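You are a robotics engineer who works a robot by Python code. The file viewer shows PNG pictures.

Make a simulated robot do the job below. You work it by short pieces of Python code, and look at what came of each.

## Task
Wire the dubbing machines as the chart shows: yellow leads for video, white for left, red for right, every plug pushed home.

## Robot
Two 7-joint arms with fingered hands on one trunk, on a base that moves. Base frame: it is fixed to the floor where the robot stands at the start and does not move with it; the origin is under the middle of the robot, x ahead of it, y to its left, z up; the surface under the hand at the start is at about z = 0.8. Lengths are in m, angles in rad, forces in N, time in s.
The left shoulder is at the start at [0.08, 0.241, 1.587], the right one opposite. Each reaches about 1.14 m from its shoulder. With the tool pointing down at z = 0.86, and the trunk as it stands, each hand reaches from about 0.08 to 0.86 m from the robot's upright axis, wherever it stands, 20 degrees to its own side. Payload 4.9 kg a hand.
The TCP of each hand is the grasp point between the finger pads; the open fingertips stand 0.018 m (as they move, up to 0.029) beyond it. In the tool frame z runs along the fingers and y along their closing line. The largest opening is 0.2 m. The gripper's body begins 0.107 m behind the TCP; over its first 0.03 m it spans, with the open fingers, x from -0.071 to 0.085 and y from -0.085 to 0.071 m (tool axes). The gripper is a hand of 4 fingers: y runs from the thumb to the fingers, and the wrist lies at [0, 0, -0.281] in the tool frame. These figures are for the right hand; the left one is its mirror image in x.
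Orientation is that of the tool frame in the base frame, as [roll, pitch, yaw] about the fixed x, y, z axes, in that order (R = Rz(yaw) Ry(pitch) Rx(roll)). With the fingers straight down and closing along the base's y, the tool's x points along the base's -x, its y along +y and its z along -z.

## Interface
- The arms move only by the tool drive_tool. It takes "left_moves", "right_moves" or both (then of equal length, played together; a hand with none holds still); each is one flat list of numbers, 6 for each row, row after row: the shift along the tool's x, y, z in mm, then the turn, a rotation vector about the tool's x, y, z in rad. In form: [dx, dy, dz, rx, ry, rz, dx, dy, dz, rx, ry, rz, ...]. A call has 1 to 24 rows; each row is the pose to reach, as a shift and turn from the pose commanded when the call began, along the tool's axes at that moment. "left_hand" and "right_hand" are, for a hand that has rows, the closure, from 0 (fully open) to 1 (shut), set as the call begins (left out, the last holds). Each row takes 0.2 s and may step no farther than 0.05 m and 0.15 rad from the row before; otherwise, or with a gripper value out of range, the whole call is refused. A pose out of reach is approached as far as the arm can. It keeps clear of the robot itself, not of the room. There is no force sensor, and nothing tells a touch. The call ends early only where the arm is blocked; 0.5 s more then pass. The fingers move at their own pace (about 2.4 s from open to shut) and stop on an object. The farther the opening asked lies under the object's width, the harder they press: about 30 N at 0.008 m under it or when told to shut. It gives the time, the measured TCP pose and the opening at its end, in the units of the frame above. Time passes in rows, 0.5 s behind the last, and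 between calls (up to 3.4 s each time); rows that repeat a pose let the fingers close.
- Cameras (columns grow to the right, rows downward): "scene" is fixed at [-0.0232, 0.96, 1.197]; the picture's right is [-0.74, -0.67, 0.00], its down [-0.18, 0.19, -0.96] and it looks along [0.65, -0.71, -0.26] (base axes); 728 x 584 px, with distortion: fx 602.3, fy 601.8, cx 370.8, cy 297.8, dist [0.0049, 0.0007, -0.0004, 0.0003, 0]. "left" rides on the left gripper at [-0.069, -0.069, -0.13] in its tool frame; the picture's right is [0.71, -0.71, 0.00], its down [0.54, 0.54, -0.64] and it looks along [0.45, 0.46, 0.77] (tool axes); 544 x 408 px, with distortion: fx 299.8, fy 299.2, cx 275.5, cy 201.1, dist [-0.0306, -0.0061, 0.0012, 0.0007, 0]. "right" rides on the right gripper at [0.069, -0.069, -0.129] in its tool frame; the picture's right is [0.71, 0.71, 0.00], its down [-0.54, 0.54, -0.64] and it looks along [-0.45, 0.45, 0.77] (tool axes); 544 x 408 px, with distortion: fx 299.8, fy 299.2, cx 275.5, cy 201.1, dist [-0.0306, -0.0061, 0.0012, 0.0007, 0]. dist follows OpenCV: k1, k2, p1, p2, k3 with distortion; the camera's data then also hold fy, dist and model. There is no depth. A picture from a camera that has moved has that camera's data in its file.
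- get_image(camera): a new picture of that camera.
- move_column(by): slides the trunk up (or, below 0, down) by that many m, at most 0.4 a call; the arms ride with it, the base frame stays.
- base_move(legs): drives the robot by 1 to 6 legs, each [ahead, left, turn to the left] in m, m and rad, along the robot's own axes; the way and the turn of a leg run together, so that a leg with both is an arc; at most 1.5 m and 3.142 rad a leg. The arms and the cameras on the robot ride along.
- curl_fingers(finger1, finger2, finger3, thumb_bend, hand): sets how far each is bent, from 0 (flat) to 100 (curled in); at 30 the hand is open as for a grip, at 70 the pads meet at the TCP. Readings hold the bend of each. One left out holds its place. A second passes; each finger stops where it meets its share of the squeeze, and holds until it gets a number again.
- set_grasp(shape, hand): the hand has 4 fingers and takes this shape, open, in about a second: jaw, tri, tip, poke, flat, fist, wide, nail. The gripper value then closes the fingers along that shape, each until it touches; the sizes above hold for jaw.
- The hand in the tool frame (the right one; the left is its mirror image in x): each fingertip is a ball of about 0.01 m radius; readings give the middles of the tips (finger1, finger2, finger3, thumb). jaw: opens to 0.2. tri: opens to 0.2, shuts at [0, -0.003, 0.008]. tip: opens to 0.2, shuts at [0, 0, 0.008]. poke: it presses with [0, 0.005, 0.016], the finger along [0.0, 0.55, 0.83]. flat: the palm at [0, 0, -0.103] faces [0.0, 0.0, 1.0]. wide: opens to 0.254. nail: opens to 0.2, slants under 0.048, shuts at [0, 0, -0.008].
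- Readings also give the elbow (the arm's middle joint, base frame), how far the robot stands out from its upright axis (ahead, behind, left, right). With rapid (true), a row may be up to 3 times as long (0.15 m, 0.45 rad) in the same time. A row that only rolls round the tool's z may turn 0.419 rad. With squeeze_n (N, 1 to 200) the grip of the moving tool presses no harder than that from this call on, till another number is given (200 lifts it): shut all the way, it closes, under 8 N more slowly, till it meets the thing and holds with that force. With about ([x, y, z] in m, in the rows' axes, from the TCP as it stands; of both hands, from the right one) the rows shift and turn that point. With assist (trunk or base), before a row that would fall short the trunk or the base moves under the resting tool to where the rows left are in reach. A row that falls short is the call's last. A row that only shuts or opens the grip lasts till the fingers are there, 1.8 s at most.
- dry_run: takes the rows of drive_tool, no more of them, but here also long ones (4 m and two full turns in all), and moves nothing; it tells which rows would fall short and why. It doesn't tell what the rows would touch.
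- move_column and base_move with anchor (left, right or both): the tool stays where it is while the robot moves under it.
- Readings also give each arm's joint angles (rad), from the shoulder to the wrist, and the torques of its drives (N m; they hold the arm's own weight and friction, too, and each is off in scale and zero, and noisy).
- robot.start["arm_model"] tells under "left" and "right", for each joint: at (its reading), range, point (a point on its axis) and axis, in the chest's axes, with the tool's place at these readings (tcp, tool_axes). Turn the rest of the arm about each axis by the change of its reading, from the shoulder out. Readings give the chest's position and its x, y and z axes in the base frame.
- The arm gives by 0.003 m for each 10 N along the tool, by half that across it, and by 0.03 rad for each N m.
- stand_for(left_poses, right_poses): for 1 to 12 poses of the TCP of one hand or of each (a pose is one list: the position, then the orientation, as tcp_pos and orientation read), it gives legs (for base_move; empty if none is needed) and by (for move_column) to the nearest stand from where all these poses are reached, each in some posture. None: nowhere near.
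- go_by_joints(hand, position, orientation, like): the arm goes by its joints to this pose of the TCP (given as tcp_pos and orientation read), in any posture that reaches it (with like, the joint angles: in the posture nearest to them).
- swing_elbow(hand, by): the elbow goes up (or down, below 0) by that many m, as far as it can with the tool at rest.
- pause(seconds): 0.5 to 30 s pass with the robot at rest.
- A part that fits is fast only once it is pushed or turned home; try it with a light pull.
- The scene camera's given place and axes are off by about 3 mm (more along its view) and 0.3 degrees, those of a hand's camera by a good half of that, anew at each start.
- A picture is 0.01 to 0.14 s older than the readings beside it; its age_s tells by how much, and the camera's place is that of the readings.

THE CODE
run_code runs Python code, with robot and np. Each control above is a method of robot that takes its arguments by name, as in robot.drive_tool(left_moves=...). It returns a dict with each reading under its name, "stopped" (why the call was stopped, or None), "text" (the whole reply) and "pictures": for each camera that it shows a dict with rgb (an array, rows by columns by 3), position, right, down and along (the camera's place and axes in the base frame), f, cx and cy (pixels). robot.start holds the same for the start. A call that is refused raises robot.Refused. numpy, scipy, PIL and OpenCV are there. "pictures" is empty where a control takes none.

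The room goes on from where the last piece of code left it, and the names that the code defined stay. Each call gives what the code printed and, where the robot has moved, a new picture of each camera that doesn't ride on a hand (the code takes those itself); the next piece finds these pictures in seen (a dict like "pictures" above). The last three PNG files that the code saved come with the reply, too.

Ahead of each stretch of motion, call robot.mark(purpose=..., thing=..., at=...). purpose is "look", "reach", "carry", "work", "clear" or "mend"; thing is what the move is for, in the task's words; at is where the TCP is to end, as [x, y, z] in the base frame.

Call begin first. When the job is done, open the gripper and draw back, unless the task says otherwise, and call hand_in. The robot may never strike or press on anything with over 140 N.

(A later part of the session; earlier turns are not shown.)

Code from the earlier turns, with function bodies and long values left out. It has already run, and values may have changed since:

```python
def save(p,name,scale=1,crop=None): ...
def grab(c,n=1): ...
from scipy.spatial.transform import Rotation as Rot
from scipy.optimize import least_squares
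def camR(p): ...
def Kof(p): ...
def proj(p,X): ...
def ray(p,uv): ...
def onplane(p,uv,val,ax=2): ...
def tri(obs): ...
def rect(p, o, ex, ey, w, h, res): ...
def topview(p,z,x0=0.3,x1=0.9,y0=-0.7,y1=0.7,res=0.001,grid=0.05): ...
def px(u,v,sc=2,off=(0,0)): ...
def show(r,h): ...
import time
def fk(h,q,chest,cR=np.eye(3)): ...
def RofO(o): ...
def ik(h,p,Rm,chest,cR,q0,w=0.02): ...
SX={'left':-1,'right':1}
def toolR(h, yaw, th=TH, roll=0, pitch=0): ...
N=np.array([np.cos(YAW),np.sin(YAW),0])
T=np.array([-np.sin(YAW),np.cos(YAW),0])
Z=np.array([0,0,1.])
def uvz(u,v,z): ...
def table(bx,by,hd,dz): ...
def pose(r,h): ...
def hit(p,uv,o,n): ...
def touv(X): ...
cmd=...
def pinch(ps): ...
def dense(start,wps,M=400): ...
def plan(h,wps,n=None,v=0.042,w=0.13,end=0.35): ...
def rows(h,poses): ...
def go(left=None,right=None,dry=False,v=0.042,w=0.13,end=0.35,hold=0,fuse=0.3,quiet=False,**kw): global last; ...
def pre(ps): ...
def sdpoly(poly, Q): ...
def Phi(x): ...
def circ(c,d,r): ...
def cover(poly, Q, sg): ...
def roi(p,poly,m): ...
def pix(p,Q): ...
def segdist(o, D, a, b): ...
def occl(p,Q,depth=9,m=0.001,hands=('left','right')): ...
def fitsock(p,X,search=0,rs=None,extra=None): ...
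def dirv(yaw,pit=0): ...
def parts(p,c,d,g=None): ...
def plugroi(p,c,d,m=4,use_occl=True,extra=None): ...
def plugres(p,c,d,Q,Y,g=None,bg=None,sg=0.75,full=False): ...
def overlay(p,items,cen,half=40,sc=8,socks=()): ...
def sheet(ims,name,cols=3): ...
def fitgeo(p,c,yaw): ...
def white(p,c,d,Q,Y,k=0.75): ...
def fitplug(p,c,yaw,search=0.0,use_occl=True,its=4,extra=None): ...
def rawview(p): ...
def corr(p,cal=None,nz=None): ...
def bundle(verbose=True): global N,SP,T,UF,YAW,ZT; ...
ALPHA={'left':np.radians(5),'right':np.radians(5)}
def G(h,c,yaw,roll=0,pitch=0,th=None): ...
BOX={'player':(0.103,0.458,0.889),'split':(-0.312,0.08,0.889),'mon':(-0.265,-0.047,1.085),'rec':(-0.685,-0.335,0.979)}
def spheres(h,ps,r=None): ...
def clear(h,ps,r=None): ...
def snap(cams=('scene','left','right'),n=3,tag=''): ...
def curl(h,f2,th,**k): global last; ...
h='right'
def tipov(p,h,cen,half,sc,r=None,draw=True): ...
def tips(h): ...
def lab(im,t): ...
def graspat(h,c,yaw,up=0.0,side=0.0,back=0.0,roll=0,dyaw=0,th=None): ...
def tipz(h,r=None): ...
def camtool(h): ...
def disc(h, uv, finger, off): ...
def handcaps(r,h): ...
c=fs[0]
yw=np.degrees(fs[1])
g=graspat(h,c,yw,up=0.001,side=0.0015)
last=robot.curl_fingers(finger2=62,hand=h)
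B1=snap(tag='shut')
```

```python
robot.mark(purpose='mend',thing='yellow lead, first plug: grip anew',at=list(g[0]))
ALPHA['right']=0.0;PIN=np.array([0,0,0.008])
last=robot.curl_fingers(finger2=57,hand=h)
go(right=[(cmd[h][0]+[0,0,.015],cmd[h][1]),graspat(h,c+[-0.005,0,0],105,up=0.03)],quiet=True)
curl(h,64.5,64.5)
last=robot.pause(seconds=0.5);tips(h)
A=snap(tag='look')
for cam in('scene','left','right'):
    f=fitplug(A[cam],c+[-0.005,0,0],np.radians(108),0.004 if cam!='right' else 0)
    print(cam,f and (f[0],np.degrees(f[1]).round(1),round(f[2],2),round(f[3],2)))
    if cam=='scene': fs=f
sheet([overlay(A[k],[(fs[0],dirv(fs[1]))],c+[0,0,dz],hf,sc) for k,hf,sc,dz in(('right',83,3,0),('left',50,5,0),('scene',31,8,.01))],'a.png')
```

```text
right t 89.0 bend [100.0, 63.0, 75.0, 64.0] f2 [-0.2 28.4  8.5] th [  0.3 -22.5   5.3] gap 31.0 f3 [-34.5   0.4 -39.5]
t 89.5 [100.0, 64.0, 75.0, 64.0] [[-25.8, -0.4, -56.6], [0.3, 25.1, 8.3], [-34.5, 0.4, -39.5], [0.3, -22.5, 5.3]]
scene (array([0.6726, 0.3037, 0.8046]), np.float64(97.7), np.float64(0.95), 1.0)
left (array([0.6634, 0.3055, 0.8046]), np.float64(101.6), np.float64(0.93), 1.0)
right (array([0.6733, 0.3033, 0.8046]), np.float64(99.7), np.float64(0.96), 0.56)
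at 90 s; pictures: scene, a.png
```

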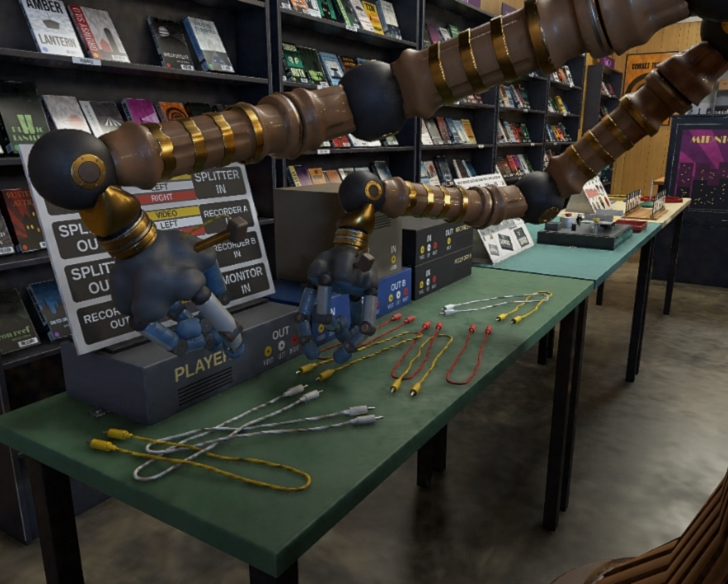

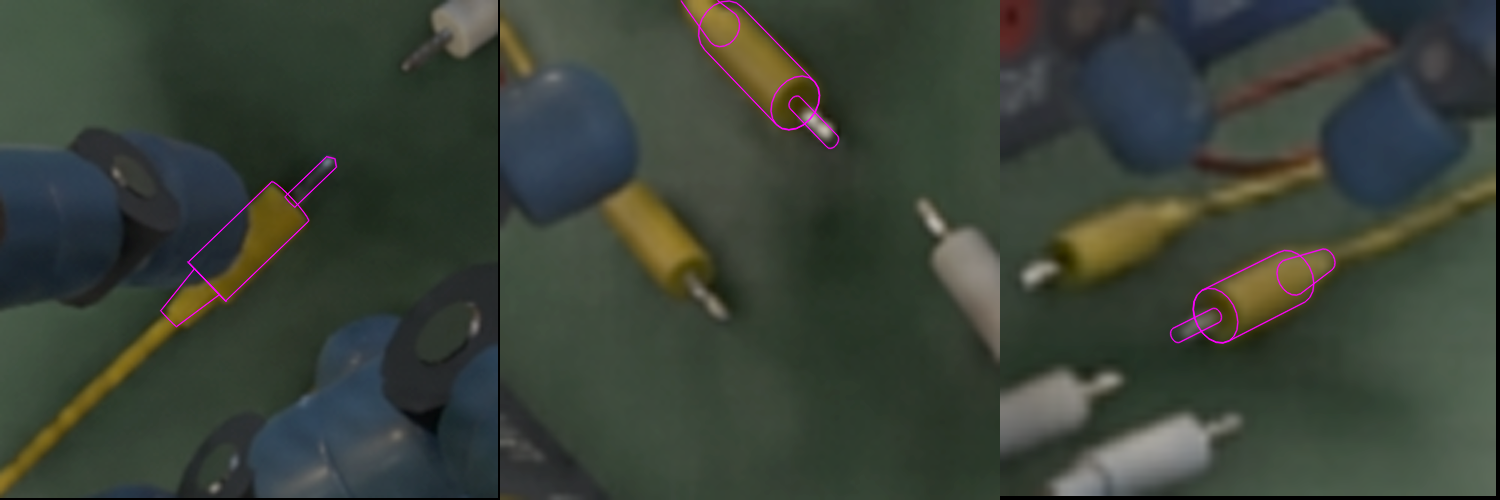

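```python
c=np.array([0.6728,0.3035,ZT+.006]);yw=98.5
ALPHA['right']=np.radians(4);PIN=np.array([0,0.0013,0.0068])
go(right=[graspat(h,c,yw,up=0.012,back=-.002),graspat(h,c,yw,up=0.0022,back=-.002)],hold=1,fuse=0,v=0.02);tips(h);tipz(h);print(last['right_joint torques'])
curl(h,69,69);tipz(h);print(last['right_joint torques'])
B1=snap(tag='shut')
sheet([tipov(B[k],h,c+[0,0,dz],hf,sc) for B in(B1,) for k,hf,sc,dz in(('right',62,4,0),('left',50,5,0),('scene',31,8,.01))],'a.png')
```

```text
right t 90.8 pinch uvz [0.7162 0.1803 0.8136] err mm [ 1.2 -0.2  0.8] rot mrad [-1. -2. -2.] q [ 0.05  0.71 -1.2   1.42  0.76 -1.24  1.18]
t 90.8 [100.0, 64.0, 75.0, 64.0] [[-25.8, -0.4, -56.6], [0.3, 25.1, 8.3], [-34.5, 0.4, -39.5], [0.3, -18.8, 2.6]]
tip heights mm f2 15.3 th 17.6
[-0.1, 28.49, 9.28, 10.21, 0.07, 0.86, 0.03]
right t 92.1 bend [100.0, 67.0, 75.0, 76.0] f2 [ 0.3 17.1  8.9] th [-0.7 -5.4  2.2] gap 3.5 f3 [-34.5   0.4 -39.5]
tip heights mm f2 13.5 th 17.6
[-0.9, 28.45, 8.71, 9.81, 0.25, 0.65, 0.11]
at 92 s; pictures: scene, a.png
```

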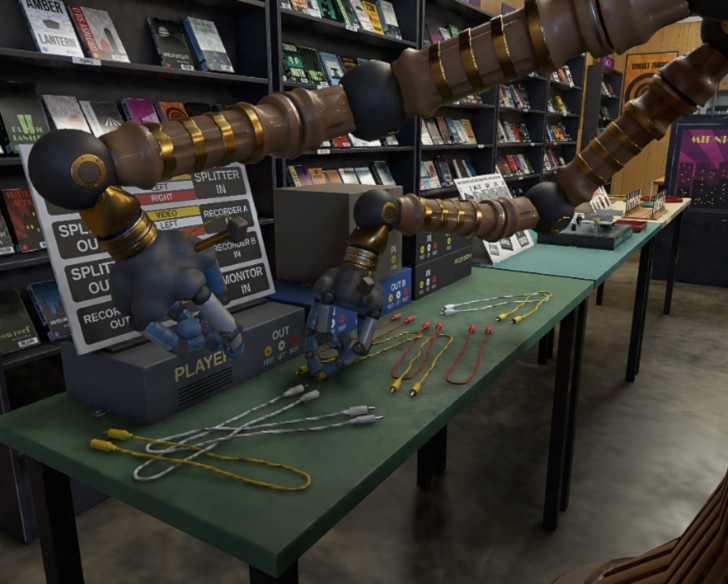

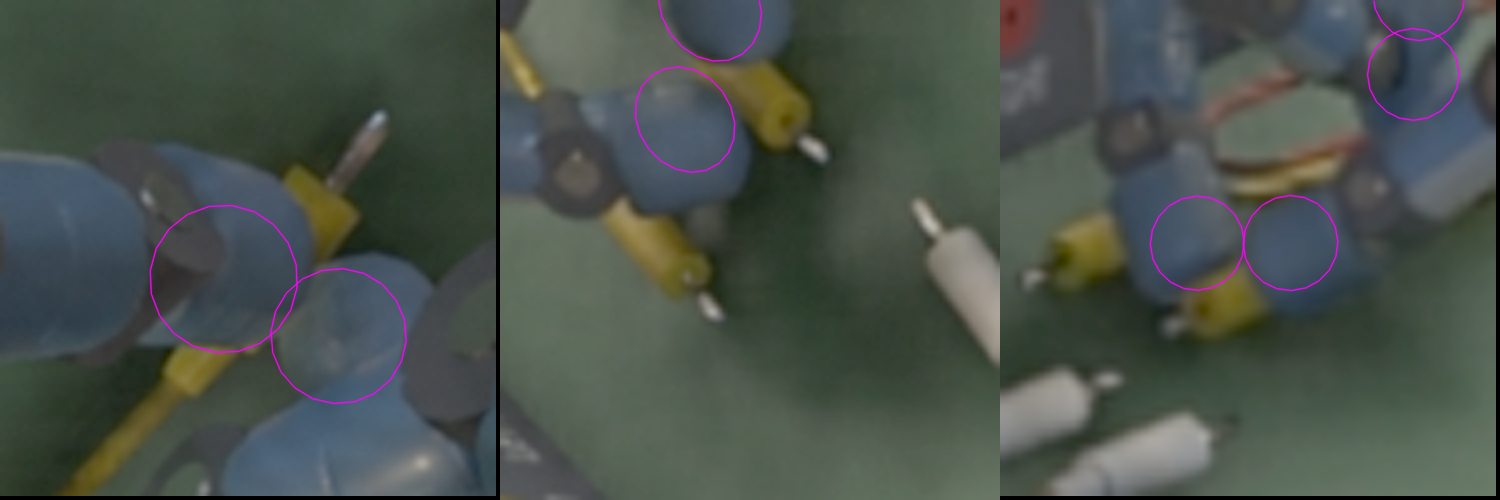

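```python
go(right=graspat(h,c,yw,up=0.018,back=-.002),fuse=0,v=0.008);tips(h);tipz(h);print(last['right_joint torques'])
B2=snap(tag='lift')
sheet([tipov(B[k],h,c+[0,0,dz],hf,sc,draw=False) for B in(B2,) for k,hf,sc,dz in(('right',62,4,0.012),('left',50,5,0),('scene',31,8,.015))],'a.png')
```

```text
right t 93.3 pinch uvz [0.7168 0.1806 0.8275] err mm [ 1.8  0.1 -1.1] rot mrad [-2. -1. -1.] q [ 0.06  0.72 -1.19  1.45  0.76 -1.27  1.19]
t 93.3 [100.0, 68.0, 75.0, 70.0] [[-25.8, -0.4, -56.6], [0.4, 15.0, 8.1], [-34.5, 0.4, -39.5], [-0.1, -10.6, 6.4]]
tip heights mm f2 28.7 th 28.4
[-0.64, 29.93, 9.68, 10.4, 0.25, 0.81, 0.08]
at 93 s; pictures: scene, a.png
```

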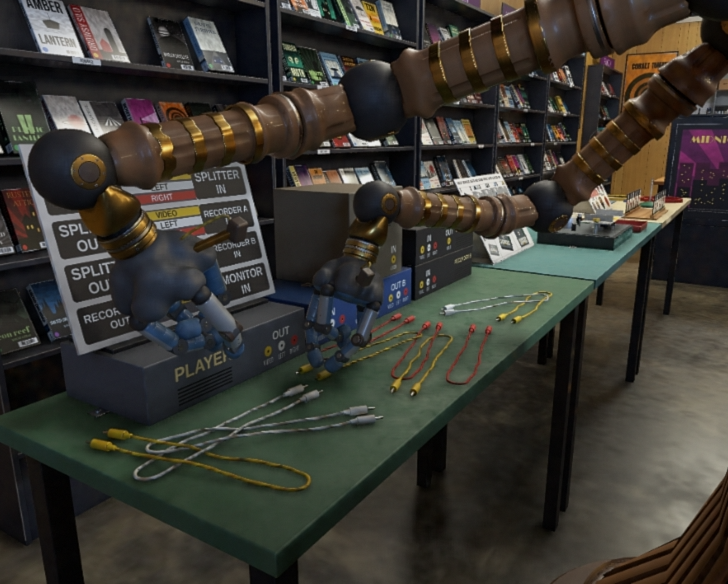

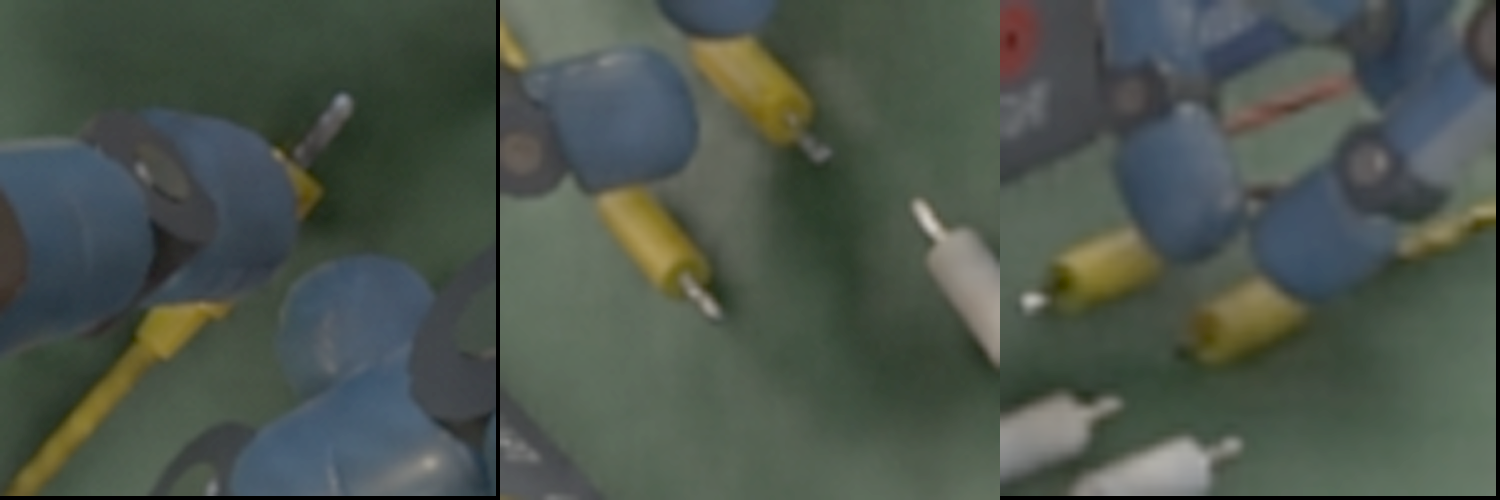

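```python
_cc={}
def sph_tool(h,tp):
    key=(h,tuple(np.round(np.array(tp).ravel(),3)))
    if key not in _cc:
        o=[]
        for a,b,rad in handcaps({h+'_fingertips':tp},h)[:-1]:
            for t in np.linspace(0,1,5): o.append(np.r_[a+t*(b-a),rad])
        for i in range(4): o[i*15+14][3]=0.011
        for a in np.linspace(0,2*np.pi,16,endpoint=False):
            o.append([0.052*np.cos(a),0.052*np.sin(a),-0.127,0.021]);o.append([0.035*np.cos(a),0.035*np.sin(a),-0.15,0.021])
        o+=[[SX[h]*0.072,-0.072,-0.137,0.02],[SX[h]*0.05,-0.05,-0.15,0.015],[0,0,-0.2,0.033],[0,0,-0.24,0.035],[0,0,-0.281,0.05]]
        _cc[key]=np.array(o,float)
    return _cc[key]
def spheres(h,ps,r=None,tp=None):
    o=sph_tool(h,tp if tp is not None else (r or last)[h+'_fingertips']);return ps[0]+o[:,:3]@ps[1].T,o[:,3]
def sname(i): return ['f1','f2','f3','th'][i//15]+'.%d'%(i%15) if i<60 else ('palm' if i<92 else 'cam' if i<94 else 'wrist')
def clear(h,ps,tp=None,lim=40):
    X,rad=spheres(h,ps,None,tp);U=np.c_[X@N,X@T,X[:,2]];out={}
    for k,(v0,v1,zt) in BOX.items():
        d=np.linalg.norm(U-np.clip(U,[UF,v0,0],[UF+.2,v1,zt]),axis=1)-rad;out[k]=(round(d.min()*1e3,1),sname(int(d.argmin())))
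    d=np.linalg.norm(U-np.clip(U,[0.915,0.078,0.89],[1.05,0.49,1.2]),axis=1)-rad;out['chart']=(round(d.min()*1e3,1),sname(int(d.argmin())))
    d=U[:,2]-rad-ZT;out['table']=(round(d.min()*1e3,1),sname(int(d.argmin())))
    return {k:(float(v[0]),v[1]) for k,v in out.items() if v[0]<lim}
def gapLR(pl,pr,tl=None,tr=None,top=1):
    A_,ra=spheres('left',pl,None,tl);B_,rb=spheres('right',pr,None,tr)
    D=np.linalg.norm(A_[:,None]-B_[None],axis=2)-ra[:,None]-rb[None];o=[];seen_=set()
    for k in np.argsort(D.ravel())[:400]:
        i,j=divmod(int(k),D.shape[1]);key=(sname(i)[:2],sname(j)[:2])
        if key in seen_: continue
        seen_.add(key);o.append((round(float(D[i,j])*1e3,1),sname(i),sname(j)))
        if len(o)>=top: break
    return o
def frame(yaw,roll=0,pitch=0): return Rot.from_euler('xyz',np.radians([roll,-pitch,yaw])).as_matrix()
# left hand A: plug along sg*tool x, held at PA in the tool; right hand B: pinch at PB, fingers leaning THB
PA=np.array([0,0,-0.003]);PB=np.array([0,0.001,0.007]);THB=np.radians(36)
def poseA(pt,F,sg):
    x=sg*F[:,0];z=-F[:,2];Rm=np.stack([x,np.cross(z,x),z],1);return (pt-Rm@PA,Rm)
def poseB(pt,F,off=0):
    Rm=F@toolR('right',0,THB);return (pt-Rm@(PB+[0,0,off]),Rm)
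TNAIL=[[-.146,0,-.02],[0,.016,-.008],[.146,0,-.02],[0,-.016,-.008]];TB=[[-.0258,0,-.0566],[0,.024,.008],[-.0345,0,-.0395],[0,-.022,.006]]
ch=np.array(last['chest position']);cR=np.array(last['chest axes']).T
for rA,rB in[(-40,50),(-30,50),(-40,60),(-45,35)]:
  for sg in(1,-1):
    H=uvz(.62,.03,.91);FA=frame(10,rA);FB=frame(10,rB)
    a=poseA(H+0.007*FA[:,0],FA,sg);b=poseB(H-0.006*FA[:,0],FB)
    print(rA,rB,sg,gapLR(a,b,TNAIL,TB,4),clear('left',a,TNAIL),clear('right',b,TB))
for v in(0.15,-0.1,-0.4):
    H=uvz(.62,v,.91);FA=frame(10,-40);FB=frame(10,50)
    for sg in(1,-1): print(v,'A',sg,ik('left',*poseA(H,FA,sg),ch,cR,np.array([.3,.4,-.3,1.6,.5,-1.5,-1.3*sg])))
    print(v,'B',ik('right',*poseB(H,FB),ch,cR,np.array([0,.4,-.5,1.8,.5,-1.2,1.5])))
```

```text
-40 50 1 [(1.9, 'f1.14', 'f3.4'), (5.2, 'f2.14', 'th.14'), (6.1, 'th.14', 'th.14'), (6.9, 'f2.8', 'f1.4')] {} {}
-40 50 -1 [(1.9, 'f3.14', 'f3.4'), (5.2, 'th.14', 'th.14'), (6.1, 'f2.14', 'th.14'), (6.9, 'th.8', 'f1.4')] {} {}
-30 50 1 [(0.0, 'f2.7', 'f1.4'), (2.1, 'f1.14', 'f3.4'), (3.8, 'th.14', 'th.14'), (7.5, 'f2.14', 'th.14')] {} {}
-30 50 -1 [(0.0, 'th.7', 'f1.4'), (2.1, 'f3.14', 'f3.4'), (3.8, 'f2.14', 'th.14'), (7.5, 'th.14', 'th.14')] {} {}
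-40 60 1 [(1.6, 'f1.14', 'f3.4'), (2.8, 'f2.14', 'th.14'), (8.4, 'th.14', 'th.14'), (10.2, 'th.14', 'f2.14')] {} {}
-40 60 -1 [(1.6, 'f3.14', 'f3.4'), (2.8, 'th.14', 'th.14'), (8.4, 'f2.14', 'th.14'), (10.2, 'f2.14', 'f2.14')] {} {}
-45 35 1 [(0.0, 'f2.7', 'f1.4'), (2.1, 'f1.14', 'f3.4'), (3.8, 'th.14', 'th.14'), (7.5, 'f2.14', 'th.14')] {} {}
-45 35 -1 [(0.0, 'th.7', 'f1.4'), (2.1, 'f3.14', 'f3.4'), (3.8, 'f2.14', 'th.14'), (7.5, 'th.14', 'th.14')] {} {}
0.15 A 1 (array([ 1.4314,  0.3043, -1.2273,  1.9807,  1.0998, -1.9871, -1.2907]), np.float64(6.36256636169184e-05), np.float64(9.034967222521263e-05))
0.15 A -1 (array([-1.5878, -0.5883,  1.5895,  1.9817,  1.3126, -1.6975,  1.9647]), np.float64(6.069937865332798e-05), np.float64(0.0004124905253105467))
0.15 B (array([-0.0479, -0.103 , -0.7517,  2.0471, -0.0419, -0.9453,  2.6482]), np.float64(2.071358857904628e-05), np.float64(0.0003099373793887797))
-0.1 A 1 (array([ 0.2076,  0.0667, -0.3893,  2.0611,  0.752 , -1.8781, -1.0731]), np.float64(1.0111486929670747e-05), np.float64(2.4686571141257183e-05))
-0.1 A -1 (array([ 0.1925,  0.0659, -0.3734,  2.0614,  0.7511, -1.879 ,  2.0674]), np.float64(1.3324412022047688e-05), np.float64(8.364393863052031e-05))
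-0.1 B (array([ 0.2068, -0.4201, -0.2929,  2.3165,  0.5906, -1.1581,  1.8761]), np.float64(1.1508046626124193e-05), np.float64(6.609605177857843e-05))
-0.4 A 1 (array([-0.2961,  0.3654, -0.5308,  1.7067,  0.6293, -1.4591, -0.6232]), np.float64(8.779975030774668e-06), np.float64(8.691745862444885e-05))
-0.4 A -1 (array([-0.3507,  0.3547, -0.4589,  1.7071,  0.6123, -1.4728,  2.4992]), np.float64(1.2994694451580117e-05), np.float64(0.00015035744486414798))
-0.4 B (array([ 0.5645, -0.1876,  0.1694,  2.1503,  1.0785, -1.7284,  1.481 ]), np.float64(1.5640161116660086e-05), np.float64(5.9203786281966384e-05))
at 93 s; pictures: none, as the robot has not moved
```

```python
def sweep(PL,tl=None,tr=None):
    n=len(next(iter(PL.values())));worst=(1e9,);env={}
    for i in range(n):
        pl=PL['left'][i] if 'left' in PL else cmd['left'];pr=PL['right'][i] if 'right' in PL else cmd['right']
        g_=gapLR(pl,pr,tl,tr)[0]
        if g_[0]<worst[0]: worst=g_+(i,)
        for h_,ps,tp in(('left',pl,tl),('right',pr,tr)):
            if h_ not in PL: continue
            for k,v in clear(h_,ps,tp,25).items():
                if v[0]<env.get((h_,k),(1e9,))[0]: env[(h_,k)]=v+(i,)
    return worst,env
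waitB=poseB(uvz(.56,-.17,.97),frame(10,50))
robot.mark(purpose='clear',thing='right hand: wait for the hand-over',at=list(waitB[0]))
PL=go(right=[(cmd['right'][0]+[0,-.02,.05],cmd['right'][1]),waitB],dry=True);print(sweep(PL))
curl('right',64.5,64.5)
go(right=[(cmd['right'][0]+[0,-.02,.05],cmd['right'][1]),waitB])
robot.mark(purpose='reach',thing='yellow lead for Player OUT to Splitter IN, first plug',at=list(c))
last=robot.set_grasp(shape='nail',hand='left');tips('left')
hov=poseA(np.array([0.655,0.33,0.89]),frame(98),1)
PL=go(left=hov,dry=True);print(sweep(PL,TNAIL))
```

```text
17 rows; every row is in reach
right fingertips at the last pose, as now bent (base frame): [[0.528, -0.108, 0.994], [0.583, -0.079, 0.958], [0.529, -0.093, 0.981], [0.579, -0.064, 0.978]]
((207.4, 'f2.14', 'f1.4', 0), {})
right t 94.2 bend [100.0, 64.0, 75.0, 64.0] f2 [ 0.2 25.5  8. ] th [  0.4 -21.9   6.9] gap 27.4 f3 [-34.5   0.4 -39.5]
right t 99.8 pinch uvz [ 0.5599 -0.1696  0.9703] err mm [0.  0.7 0.4] rot mrad [-1.  1. -6.] q [ 0.17 -0.54 -0.07  2.55  0.74 -1.32  1.85]
t 100.7 [4.0, 31.0, 0.0, 32.0] [[-138.9, 0.3, -7.9], [-0.3, 107.8, 9.5], [141.0, -0.2, -9.0], [0.3, -108.2, 8.7]]
7 rows; every row is in reach
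left fingertips at the last pose, as now bent (base frame): [[0.675, 0.192, 0.895], [0.762, 0.346, 0.877], [0.636, 0.472, 0.895], [0.547, 0.316, 0.876]]
((249.7, 'f1.13', 'th.14', 6), {})
at 101 s; pictures: scene
```

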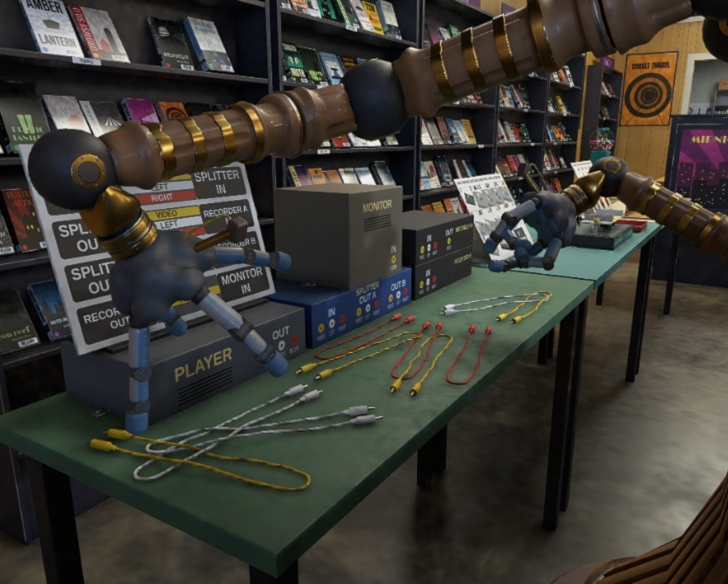

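```python
go(left=hov,left_hand=0.74,hold=2);tips('left');print(last['left_width'])
A1=snap(tag='nail52')
hov2=poseA(np.array([0.668,0.312,0.85]),frame(98),1)
go(left=hov2,left_hand=0.88,hold=2);tips('left');print(last['left_width'])
A2=snap(tag='nail24')
sheet([tipov(B[k],'left',pose(B[k]['read'],'left')[0]+[0,0,.02],hf,sc) for B in(A1,A2) for k,hf,sc in(('left',200,1.8),('scene',120,3))],'a.png',2)
```

```text
left t 103.9 pinch uvz [0.7043 0.2134 0.8784] err mm [ 0.9  1.3 -1.8] rot mrad [-1. -3.  1.] q [-0.83  1.31  1.87  1.91 -1.21 -1.38 -1.2 ]
t 103.9 [0.0, 64.0, 0.0, 54.0] [[-144.4, -0.1, -13.3], [-1.3, 34.5, -5.8], [146.2, 0.3, -12.8], [-0.4, -36.0, -3.4]]
0.0522
left t 105.2 pinch uvz [0.7147 0.1936 0.84  ] err mm [ 1.6  1.5 -0.2] rot mrad [ 0. -3.  1.] q [-0.85  1.28  1.92  1.84 -1.18 -1.33 -1.14]
t 105.2 [0.0, 72.0, 0.0, 60.0] [[-144.4, -0.4, -12.2], [-0.8, 19.6, -10.4], [141.5, 0.1, -8.5], [0.6, -20.2, -9.4]]
0.0237
at 105 s; pictures: scene, a.png
```

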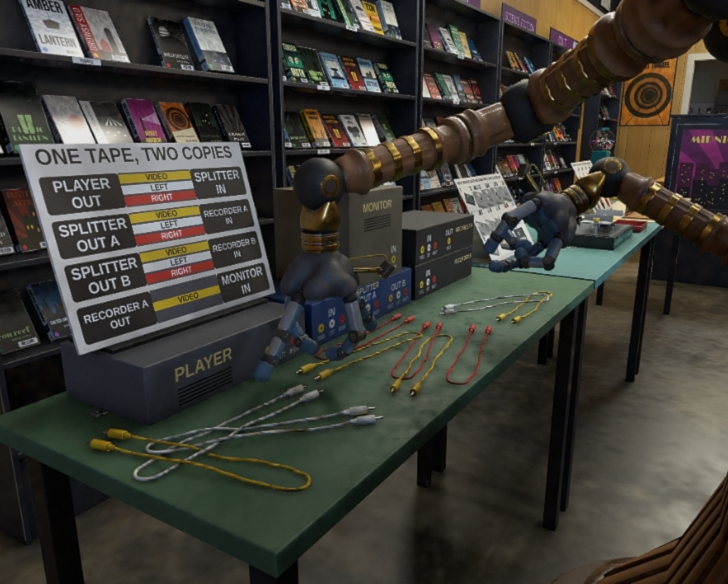

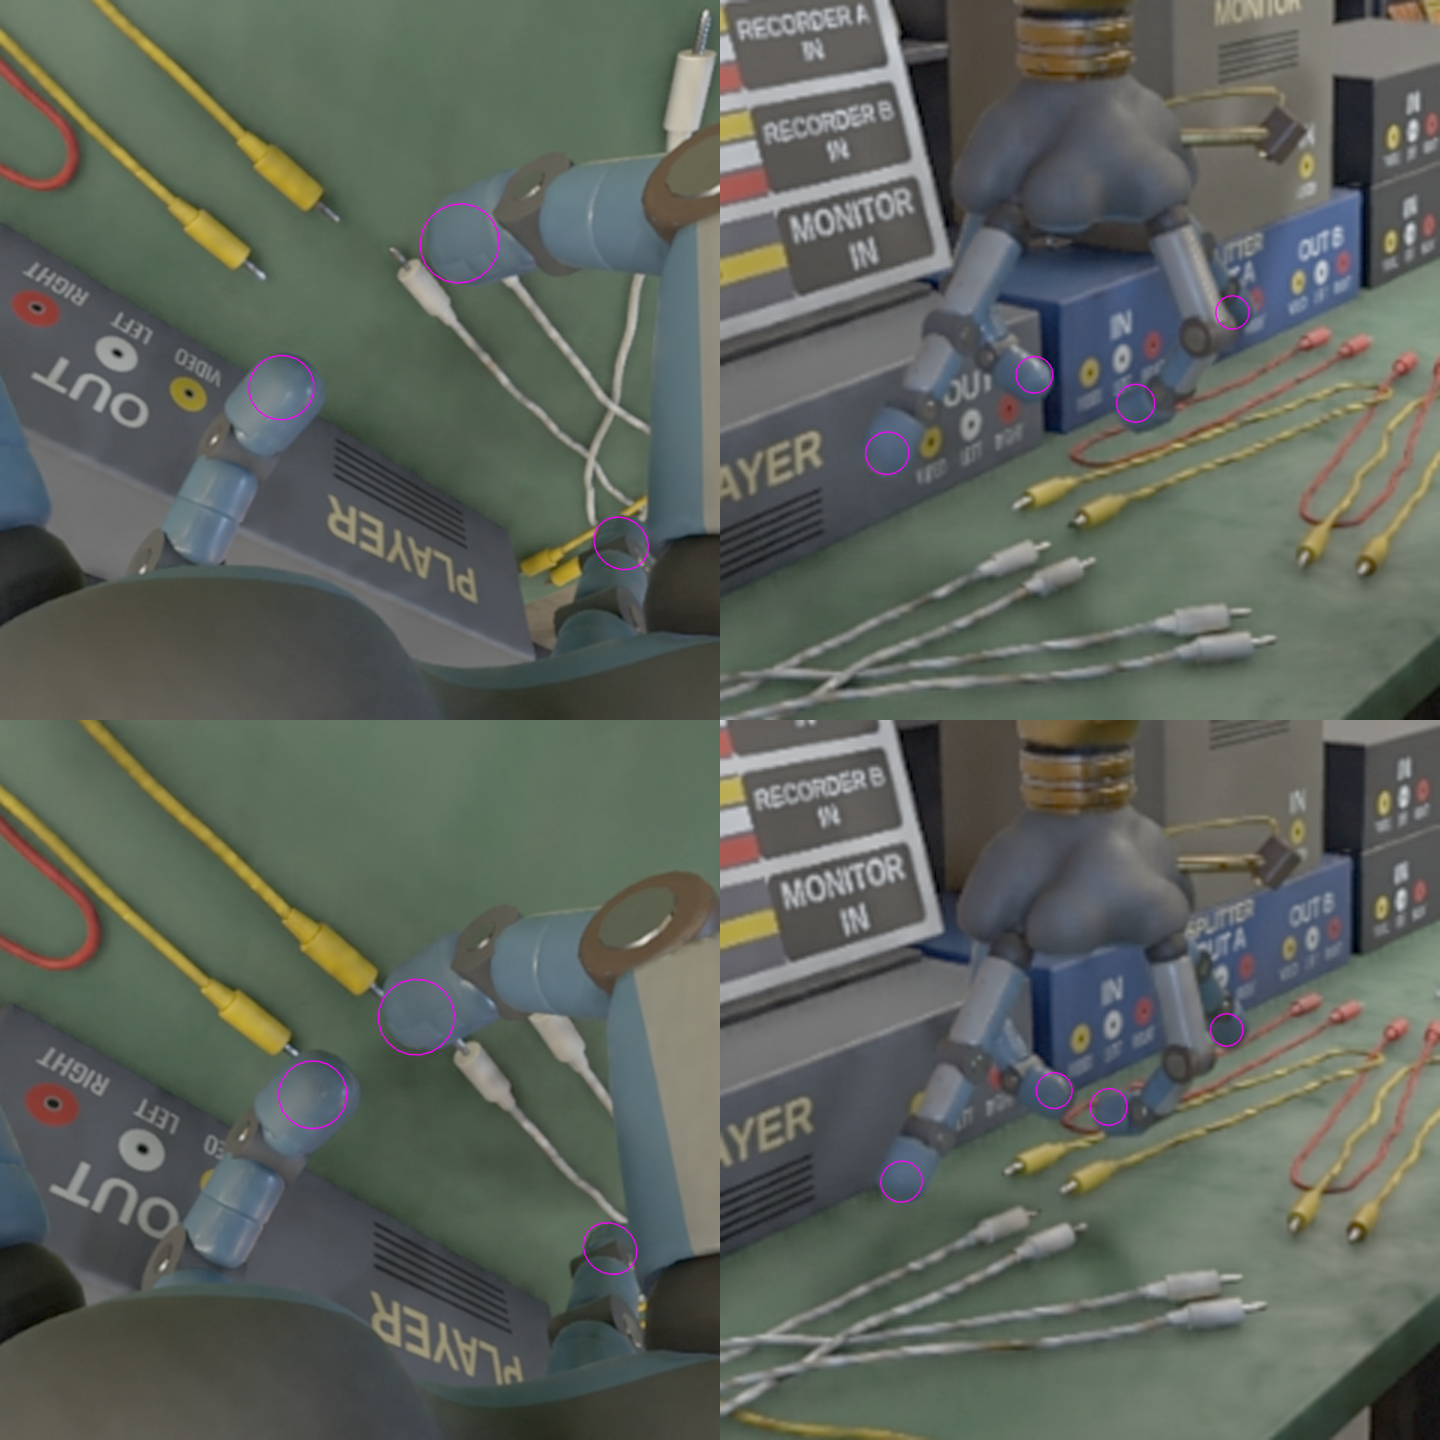

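```python
for cam in('scene','left'):
    f=fitplug(A2[cam],c,np.radians(98),0.002);print(cam,f and (f[0],np.degrees(f[1]).round(1),round(f[2],2),round(f[3],2)))
c=f[0];yw=np.degrees(f[1]);h='left'
def tcpA(c,yw,sg,z,side=0,fwd=0.007):
    F=frame(yw);x=sg*F[:,0];Rm=np.stack([x,np.cross(-Z,x),-Z],1)
    return (np.array([c[0],c[1],ZT+z])+fwd*F[:,0]+side*F[:,1],Rm)
p1=tcpA(c,yw,1,0.022,0.012);p2=tcpA(c,yw,1,0.0075,0.012);p3=tcpA(c,yw,1,0.001,0.012)
print(clear('left',p2,[[-.145,0,-.012],[0,.031,-.0065],[.145,0,-.012],[0,-.031,-.0065]]))
go(left=[p1,p2],left_hand=0.78,v=0.02,fuse=0,hold=1);tips(h);tipz(h);print(last['left_joint torques'])
B0=snap(tag='down')
sheet([tipov(B[k],h,c+[0,0,dz],hf,sc) for B in(B0,) for k,hf,sc,dz in(('left',100,3,0),('scene',50,6,.01))],'a.png')
```

```text
scene (array([0.6755, 0.304 , 0.8046]), np.float64(96.9), np.float64(0.94), 1.0)
left (array([0.6741, 0.3061, 0.8046]), np.float64(98.4), np.float64(0.96), 0.89)
{'player': (21.9, 'f2.4'), 'table': (3.0, 'f2.14')}
left t 106.5 pinch uvz [0.708  0.1916 0.7995] err mm [ 1.7 -1.1  0.2] rot mrad [ 2. -5.  0.] q [-0.84  1.23  1.97  1.8  -1.12 -1.28 -1.13]
t 106.5 [0.0, 66.0, 0.0, 56.0] [[-146.2, 1.1, -13.6], [0.1, 31.4, -7.4], [145.4, 0.0, -12.4], [-0.1, -31.8, -7.9]]
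tip heights mm f2 15.2 th 15.4
[-0.81, 25.73, -12.21, 3.84, -0.06, -0.01, 0.11]
at 107 s; pictures: scene, a.png
```

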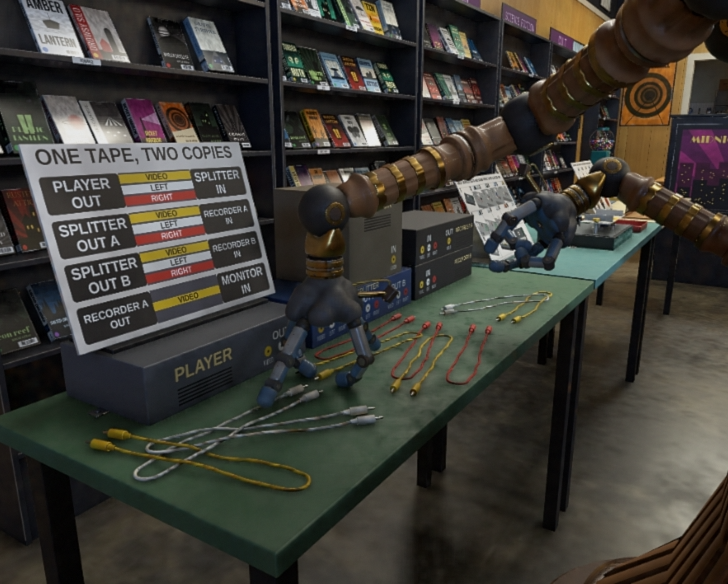

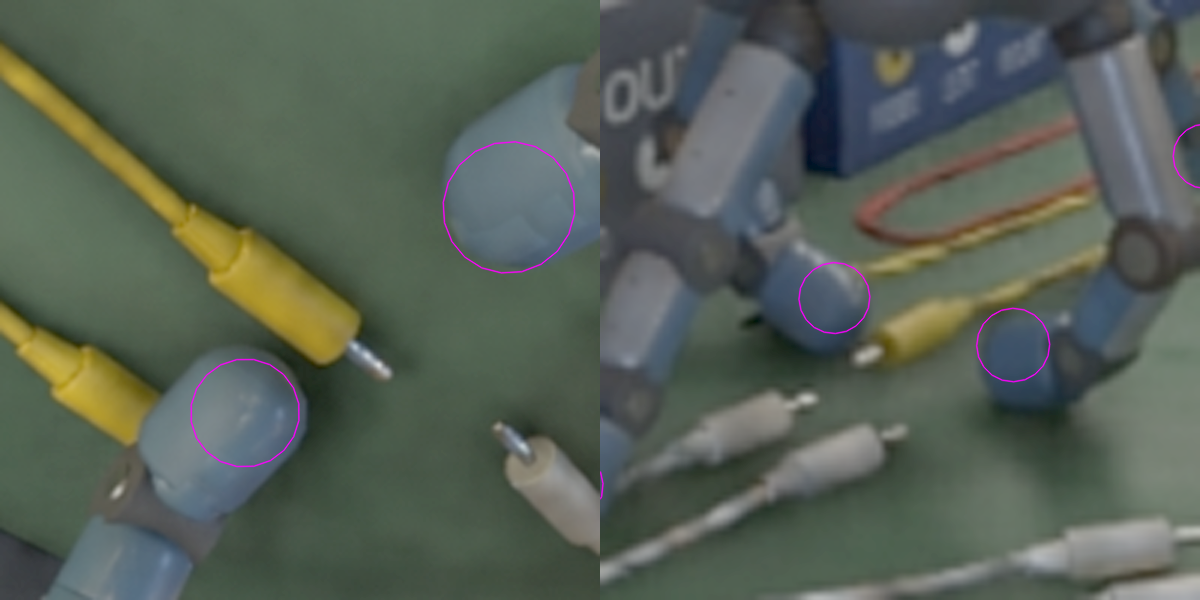

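```python
p3=tcpA(c,yw,1,0.002,0.012)
go(left=p3,left_hand=1,squeeze_n=5,v=0.008,fuse=0,hold=6);tips(h);tipz(h);print(last['left_joint torques'],last['left_width'])
B1=snap(tag='shut')
sheet([tipov(B[k],h,c+[-.012,0,dz],hf,sc) for B in(B1,) for k,hf,sc,dz in(('left',100,3,0),('scene',50,6,.01))],'a.png')
```

```text
left t 108.6 pinch uvz [0.707  0.1931 0.7959] err mm [0.6 0.4 2.1] rot mrad [  0. -14.   5.] q [-0.84  1.23  1.98  1.8  -1.11 -1.28 -1.13]
t 108.6 [0.0, 74.0, 11.0, 64.0] [[-140.2, -0.5, -7.6], [1.6, 14.2, -10.1], [137.0, 0.6, -6.4], [0.2, -12.7, -9.1]]
tip heights mm f2 14.4 th 13.0
[-0.8, 25.89, -10.97, 1.31, 0.15, -0.08, -0.08] 0.0102
at 109 s; pictures: scene, a.png
```

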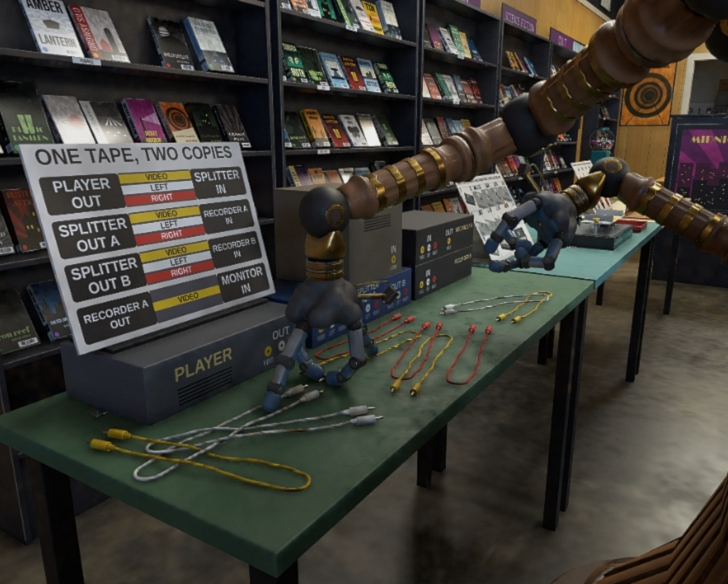

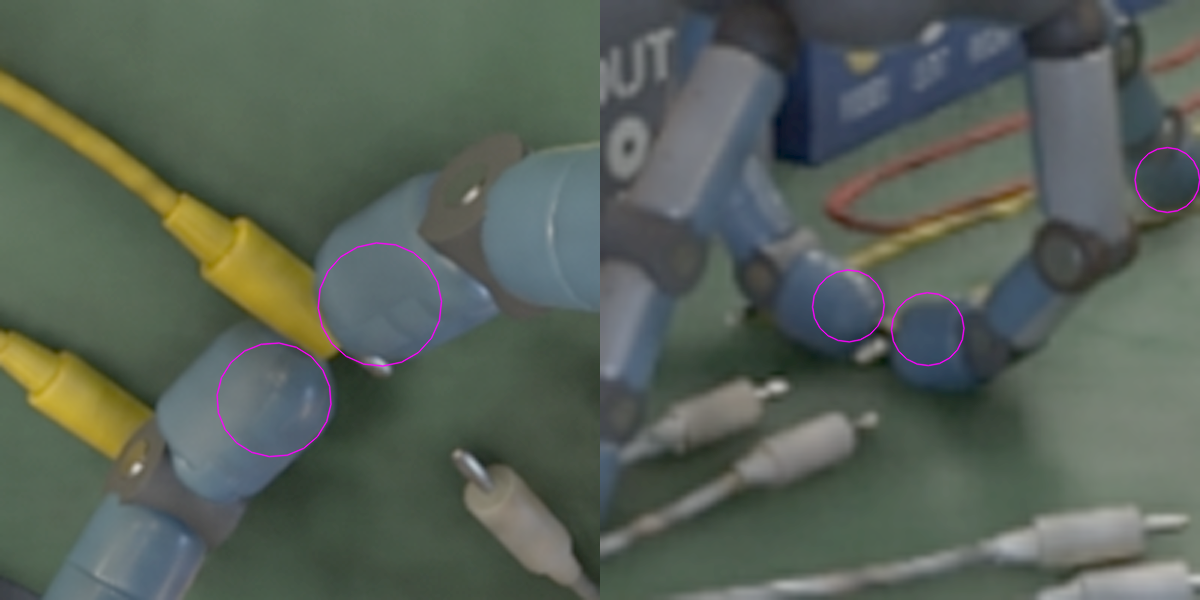

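```python
robot.mark(purpose='carry',thing='yellow lead, first plug, to the right hand',at=list(uvz(.62,.03,.91)))
go(left=tcpA(c,yw,1,0.035,0.012),v=0.009,fuse=0.3);tips(h);tipz(h);print(last['left_width'])
B2=snap(tag='lift')
sheet([tipov(B[k],h,c+[-.012,0,.033+dz],hf,sc,draw=False) for B in(B2,) for k,hf,sc,dz in(('left',100,3,0),('scene',50,6,.0),('right',50,6,0))],'a.png')
```

```text
left t 110.3 pinch uvz [0.7059 0.1933 0.8246] err mm [-0.4  0.6 -2.2] rot mrad [ 0. -2.  2.] q [-0.85  1.26  1.94  1.84 -1.16 -1.31 -1.14]
t 110.3 [16.0, 73.0, 16.0, 64.0] [[-130.9, 0.5, -0.8], [0.0, 15.3, -9.4], [130.5, 0.0, -1.7], [-0.4, -9.9, -8.5]]
tip heights mm f2 42.2 th 41.3
0.0086
at 110 s; pictures: scene, a.png
```

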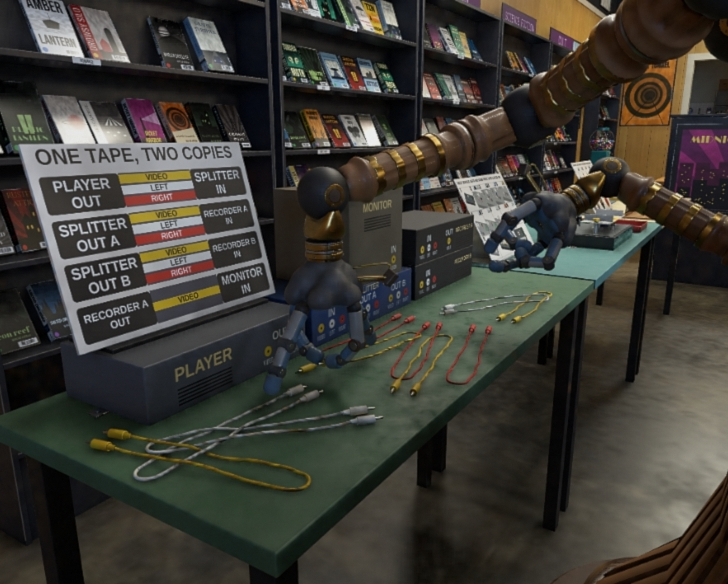

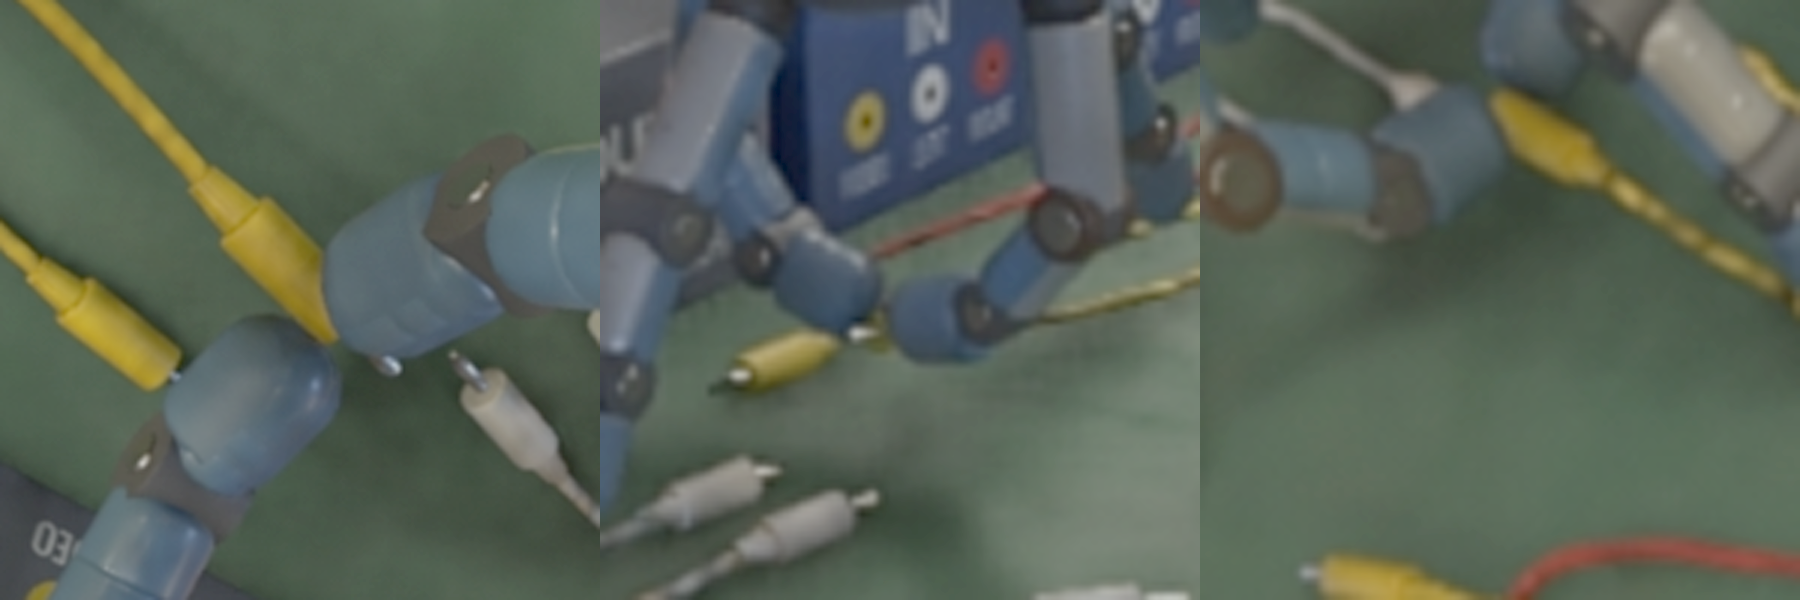

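```python
def fit3(views,c,d,its=4,prior=(0.004,0.25),verbose=True,extra=None,plane=None):
    c=np.array(c,float);d=np.array(d,float)/np.linalg.norm(d);c00=c.copy();d00=d.copy()
    for it in range(its):
        D=[]
        for p in views:
            Q=plugroi(p,c,d,4,True,(lambda Q,p=p:extra(p,Q)) if extra else None)
            if len(Q)<30: continue
            Y=pix(p,Q);D.append((p,Q,Y@white(p,c,d,Q,Y,0.6)))
        if not D: return None
        a=np.cross(Z,d);a/=np.linalg.norm(a);b=np.cross(d,a);c0=c.copy();d0=d.copy()
        def un(e):
            e=e-10;dd=d0+(e[3]*a+e[4]*b)*.04;return c0+(e[0]*d0+e[1]*a+e[2]*b)*1e-3,dd/np.linalg.norm(dd)
        def f(e):
            cc,dd=un(e);r=np.concatenate([plugres(p,cc,dd,Q,Y).ravel() for p,Q,Y in D])/6
            r=np.sign(r)*np.sqrt(2*(np.sqrt(1+r*r)-1))
            return np.r_[r*0.35,(cc-c00)/prior[0],(dd-d00)/prior[1]]
        s=least_squares(f,np.ones(5)*10,diff_step=0.003,max_nfev=10,xtol=1e-4);c,d=un(s.x)
        if np.abs(s.x-10).max()<0.25: break
    sd=np.sqrt(np.diag(np.linalg.inv(s.jac.T@s.jac)))
    q=[(p['cam'],len(Q),round(1-plugres(p,c,d,Q,Y).var(0).sum()/Y.var(0).sum(),2)) for p,Q,Y in D]
    if verbose: print('fit uvz',touv(c),'yaw %.1f pitch %.1f'%(np.degrees(np.arctan2(d[1],d[0])),np.degrees(np.arcsin(d[2]))),'sd',np.round(sd*[1,1,1,2.3,2.3],2),[(a_,b_,float(c_)) for a_,b_,c_ in q])
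    return c,d
def intool(h,c,d,r=None):
    p,Rm=pose(r or last,h);return Rm.T@(c-p),Rm.T@d
def inworld(ps,ct,dt): return ps[0]+ps[1]@ct,ps[1]@dt
c0,d0=inworld(pose(last,'left'),np.array([-.008,0.002,0]),np.array([1,0,-.1]))
cc,dd=fit3([B2['left'],B2['right'],B2['scene']],c0,d0)
CA,DA=intool('left',cc,dd);print(CA*1e3,DA)
sheet([overlay(B2[k],[(cc,dd)],cc,hf,sc) for k,hf,sc in(('left',62,4),('scene',31,8),('right',31,8))],'a.png')
```

```text
fit uvz [0.7054 0.1859 0.8291] yaw 108.1 pitch 28.6 sd [0.14 0.18 0.29 0.69 1.16] [('left', 1311, 0.95), ('right', 296, 0.84), ('scene', 62, 0.67)]
[-7.3775  1.0249  2.2562] [ 0.8657 -0.1453 -0.479 ]
at 110 s; pictures: a.png
```

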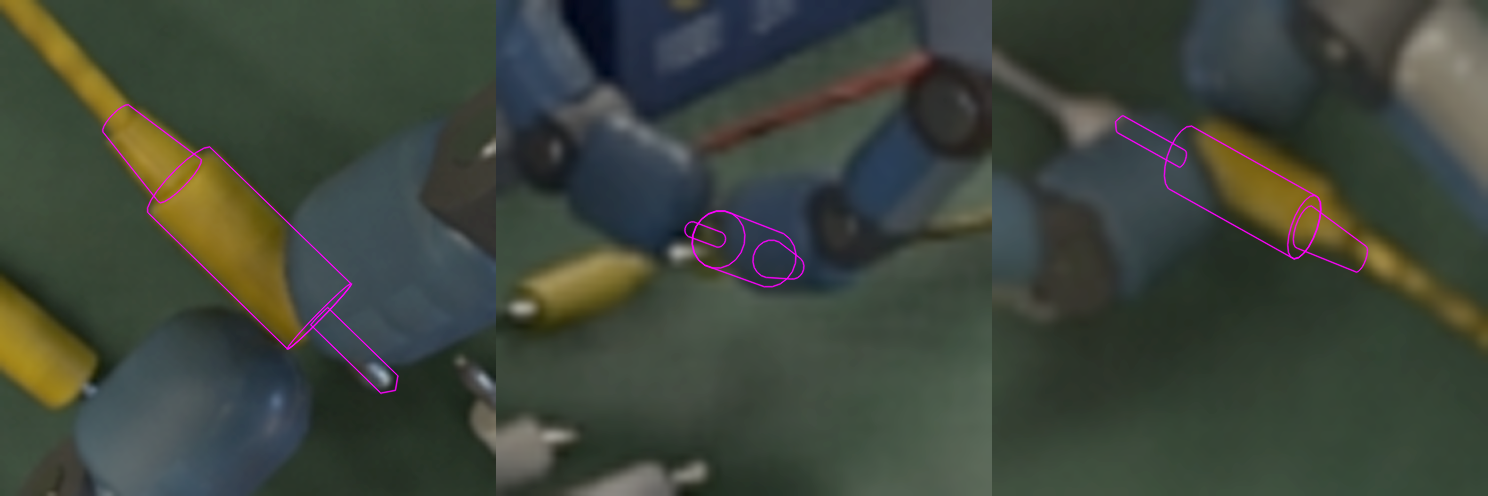

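```python
def shifted(p,o): return dict(p,cx=p['cx']+o[0],cy=p['cy']+o[1])
def fit3(views,c,d,its=5,prior=(0.004,0.2),verbose=True,extra=None,sig=None,off0=None):
    # views[0] is the reference; the others may be off by sig (m)
    c=np.array(c,float);d=np.array(d,float)/np.linalg.norm(d);c00=c.copy();d00=d.copy()
    sig=sig or [1e-5]+[0.0015]*(len(views)-1);nv=len(views)
    sp=np.array([s_*p['f']/((c-p['position'])@p['along']) for s_,p in zip(sig,views)]);off=np.zeros((nv,2)) if off0 is None else np.array(off0,float)
    for it in range(its):
        D=[]
        for i,p in enumerate(views):
            q=shifted(p,off[i]);Q=plugroi(q,c,d,4,True,(lambda Q,q=q:extra(q,Q)) if extra else None)
            if len(Q)<30: continue
            Y=pix(p,Q);D.append((i,Q,Y@white(q,c,d,Q,Y,0.6)))
        if not D: return None
        a=np.cross(Z,d);a/=np.linalg.norm(a);b=np.cross(d,a);c0=c.copy();d0=d.copy();o0=off.copy()
        def un(e):
            e=e-10;dd=d0+(e[3]*a+e[4]*b)*.04;return c0+(e[0]*d0+e[1]*a+e[2]*b)*1e-3,dd/np.linalg.norm(dd),o0+e[5:].reshape(-1,2)*np.minimum(sp,1)[:,None]
        cache={}
        def one(i,Q,Y,cc,dd,o):
            key=(i,)+tuple(cc)+tuple(dd)+tuple(o)
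            if key not in cache:
                r=plugres(shifted(views[i],o),cc,dd,Q,Y).ravel()/6;cache[key]=np.sign(r)*np.sqrt(2*(np.sqrt(1+r*r)-1))*min(0.35,7/np.sqrt(len(Q)))
            return cache[key]
        def f(e):
            cc,dd,oo=un(e)
            return np.concatenate([one(i,Q,Y,cc,dd,oo[i]) for i,Q,Y in D]+[(cc-c00)/prior[0],(dd-d00)/prior[1],(oo/sp[:,None]).ravel()])
        s=least_squares(f,np.ones(5+2*nv)*10,diff_step=0.003,max_nfev=8,xtol=1e-4);c,d,off=un(s.x)
        if np.abs(s.x-10).max()<0.25: break
    sd=np.sqrt(np.diag(np.linalg.inv(s.jac.T@s.jac)))[:5]
    q=[(views[i]['cam'],len(Q),float(round(1-plugres(shifted(views[i],off[i]),c,d,Q,Y).var(0).sum()/Y.var(0).sum(),2)),np.round(off[i],1).tolist()) for i,Q,Y in D]
    if verbose: print('fit uvz',touv(c),'yaw %.1f pitch %.1f'%(np.degrees(np.arctan2(d[1],d[0])),np.degrees(np.arcsin(d[2]))),'sd',np.round(sd*[1,1,1,2.3,2.3],1),q)
    return c,d,[shifted(p,o) for p,o in zip(views,off)]
t0=time.time()
cc,dd,vs=fit3([B2['left'],B2['right'],B2['scene']],c0,d0);print(time.time()-t0)
CA,DA=intool('left',cc,dd);print(CA*1e3,DA)
sheet([overlay(p,[(cc,dd)],cc,hf,sc) for p,(hf,sc) in zip(vs,((62,4),(31,8),(31,8)))],'a.png')
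```

```text
fit uvz [0.7046 0.1855 0.8305] yaw 102.9 pitch 19.8 sd [0.2 0.5 0.9 1.1 2.1] [('left', 1353, 0.95, [0.0, -0.0]), ('right', 259, 0.96, [1.5, -1.5]), ('scene', 65, 0.74, [-0.4, 0.3])]
4.569406747817993
[-7.7616  0.291   0.865 ] [ 0.9383 -0.0701 -0.3387]
at 110 s; pictures: a.png
```

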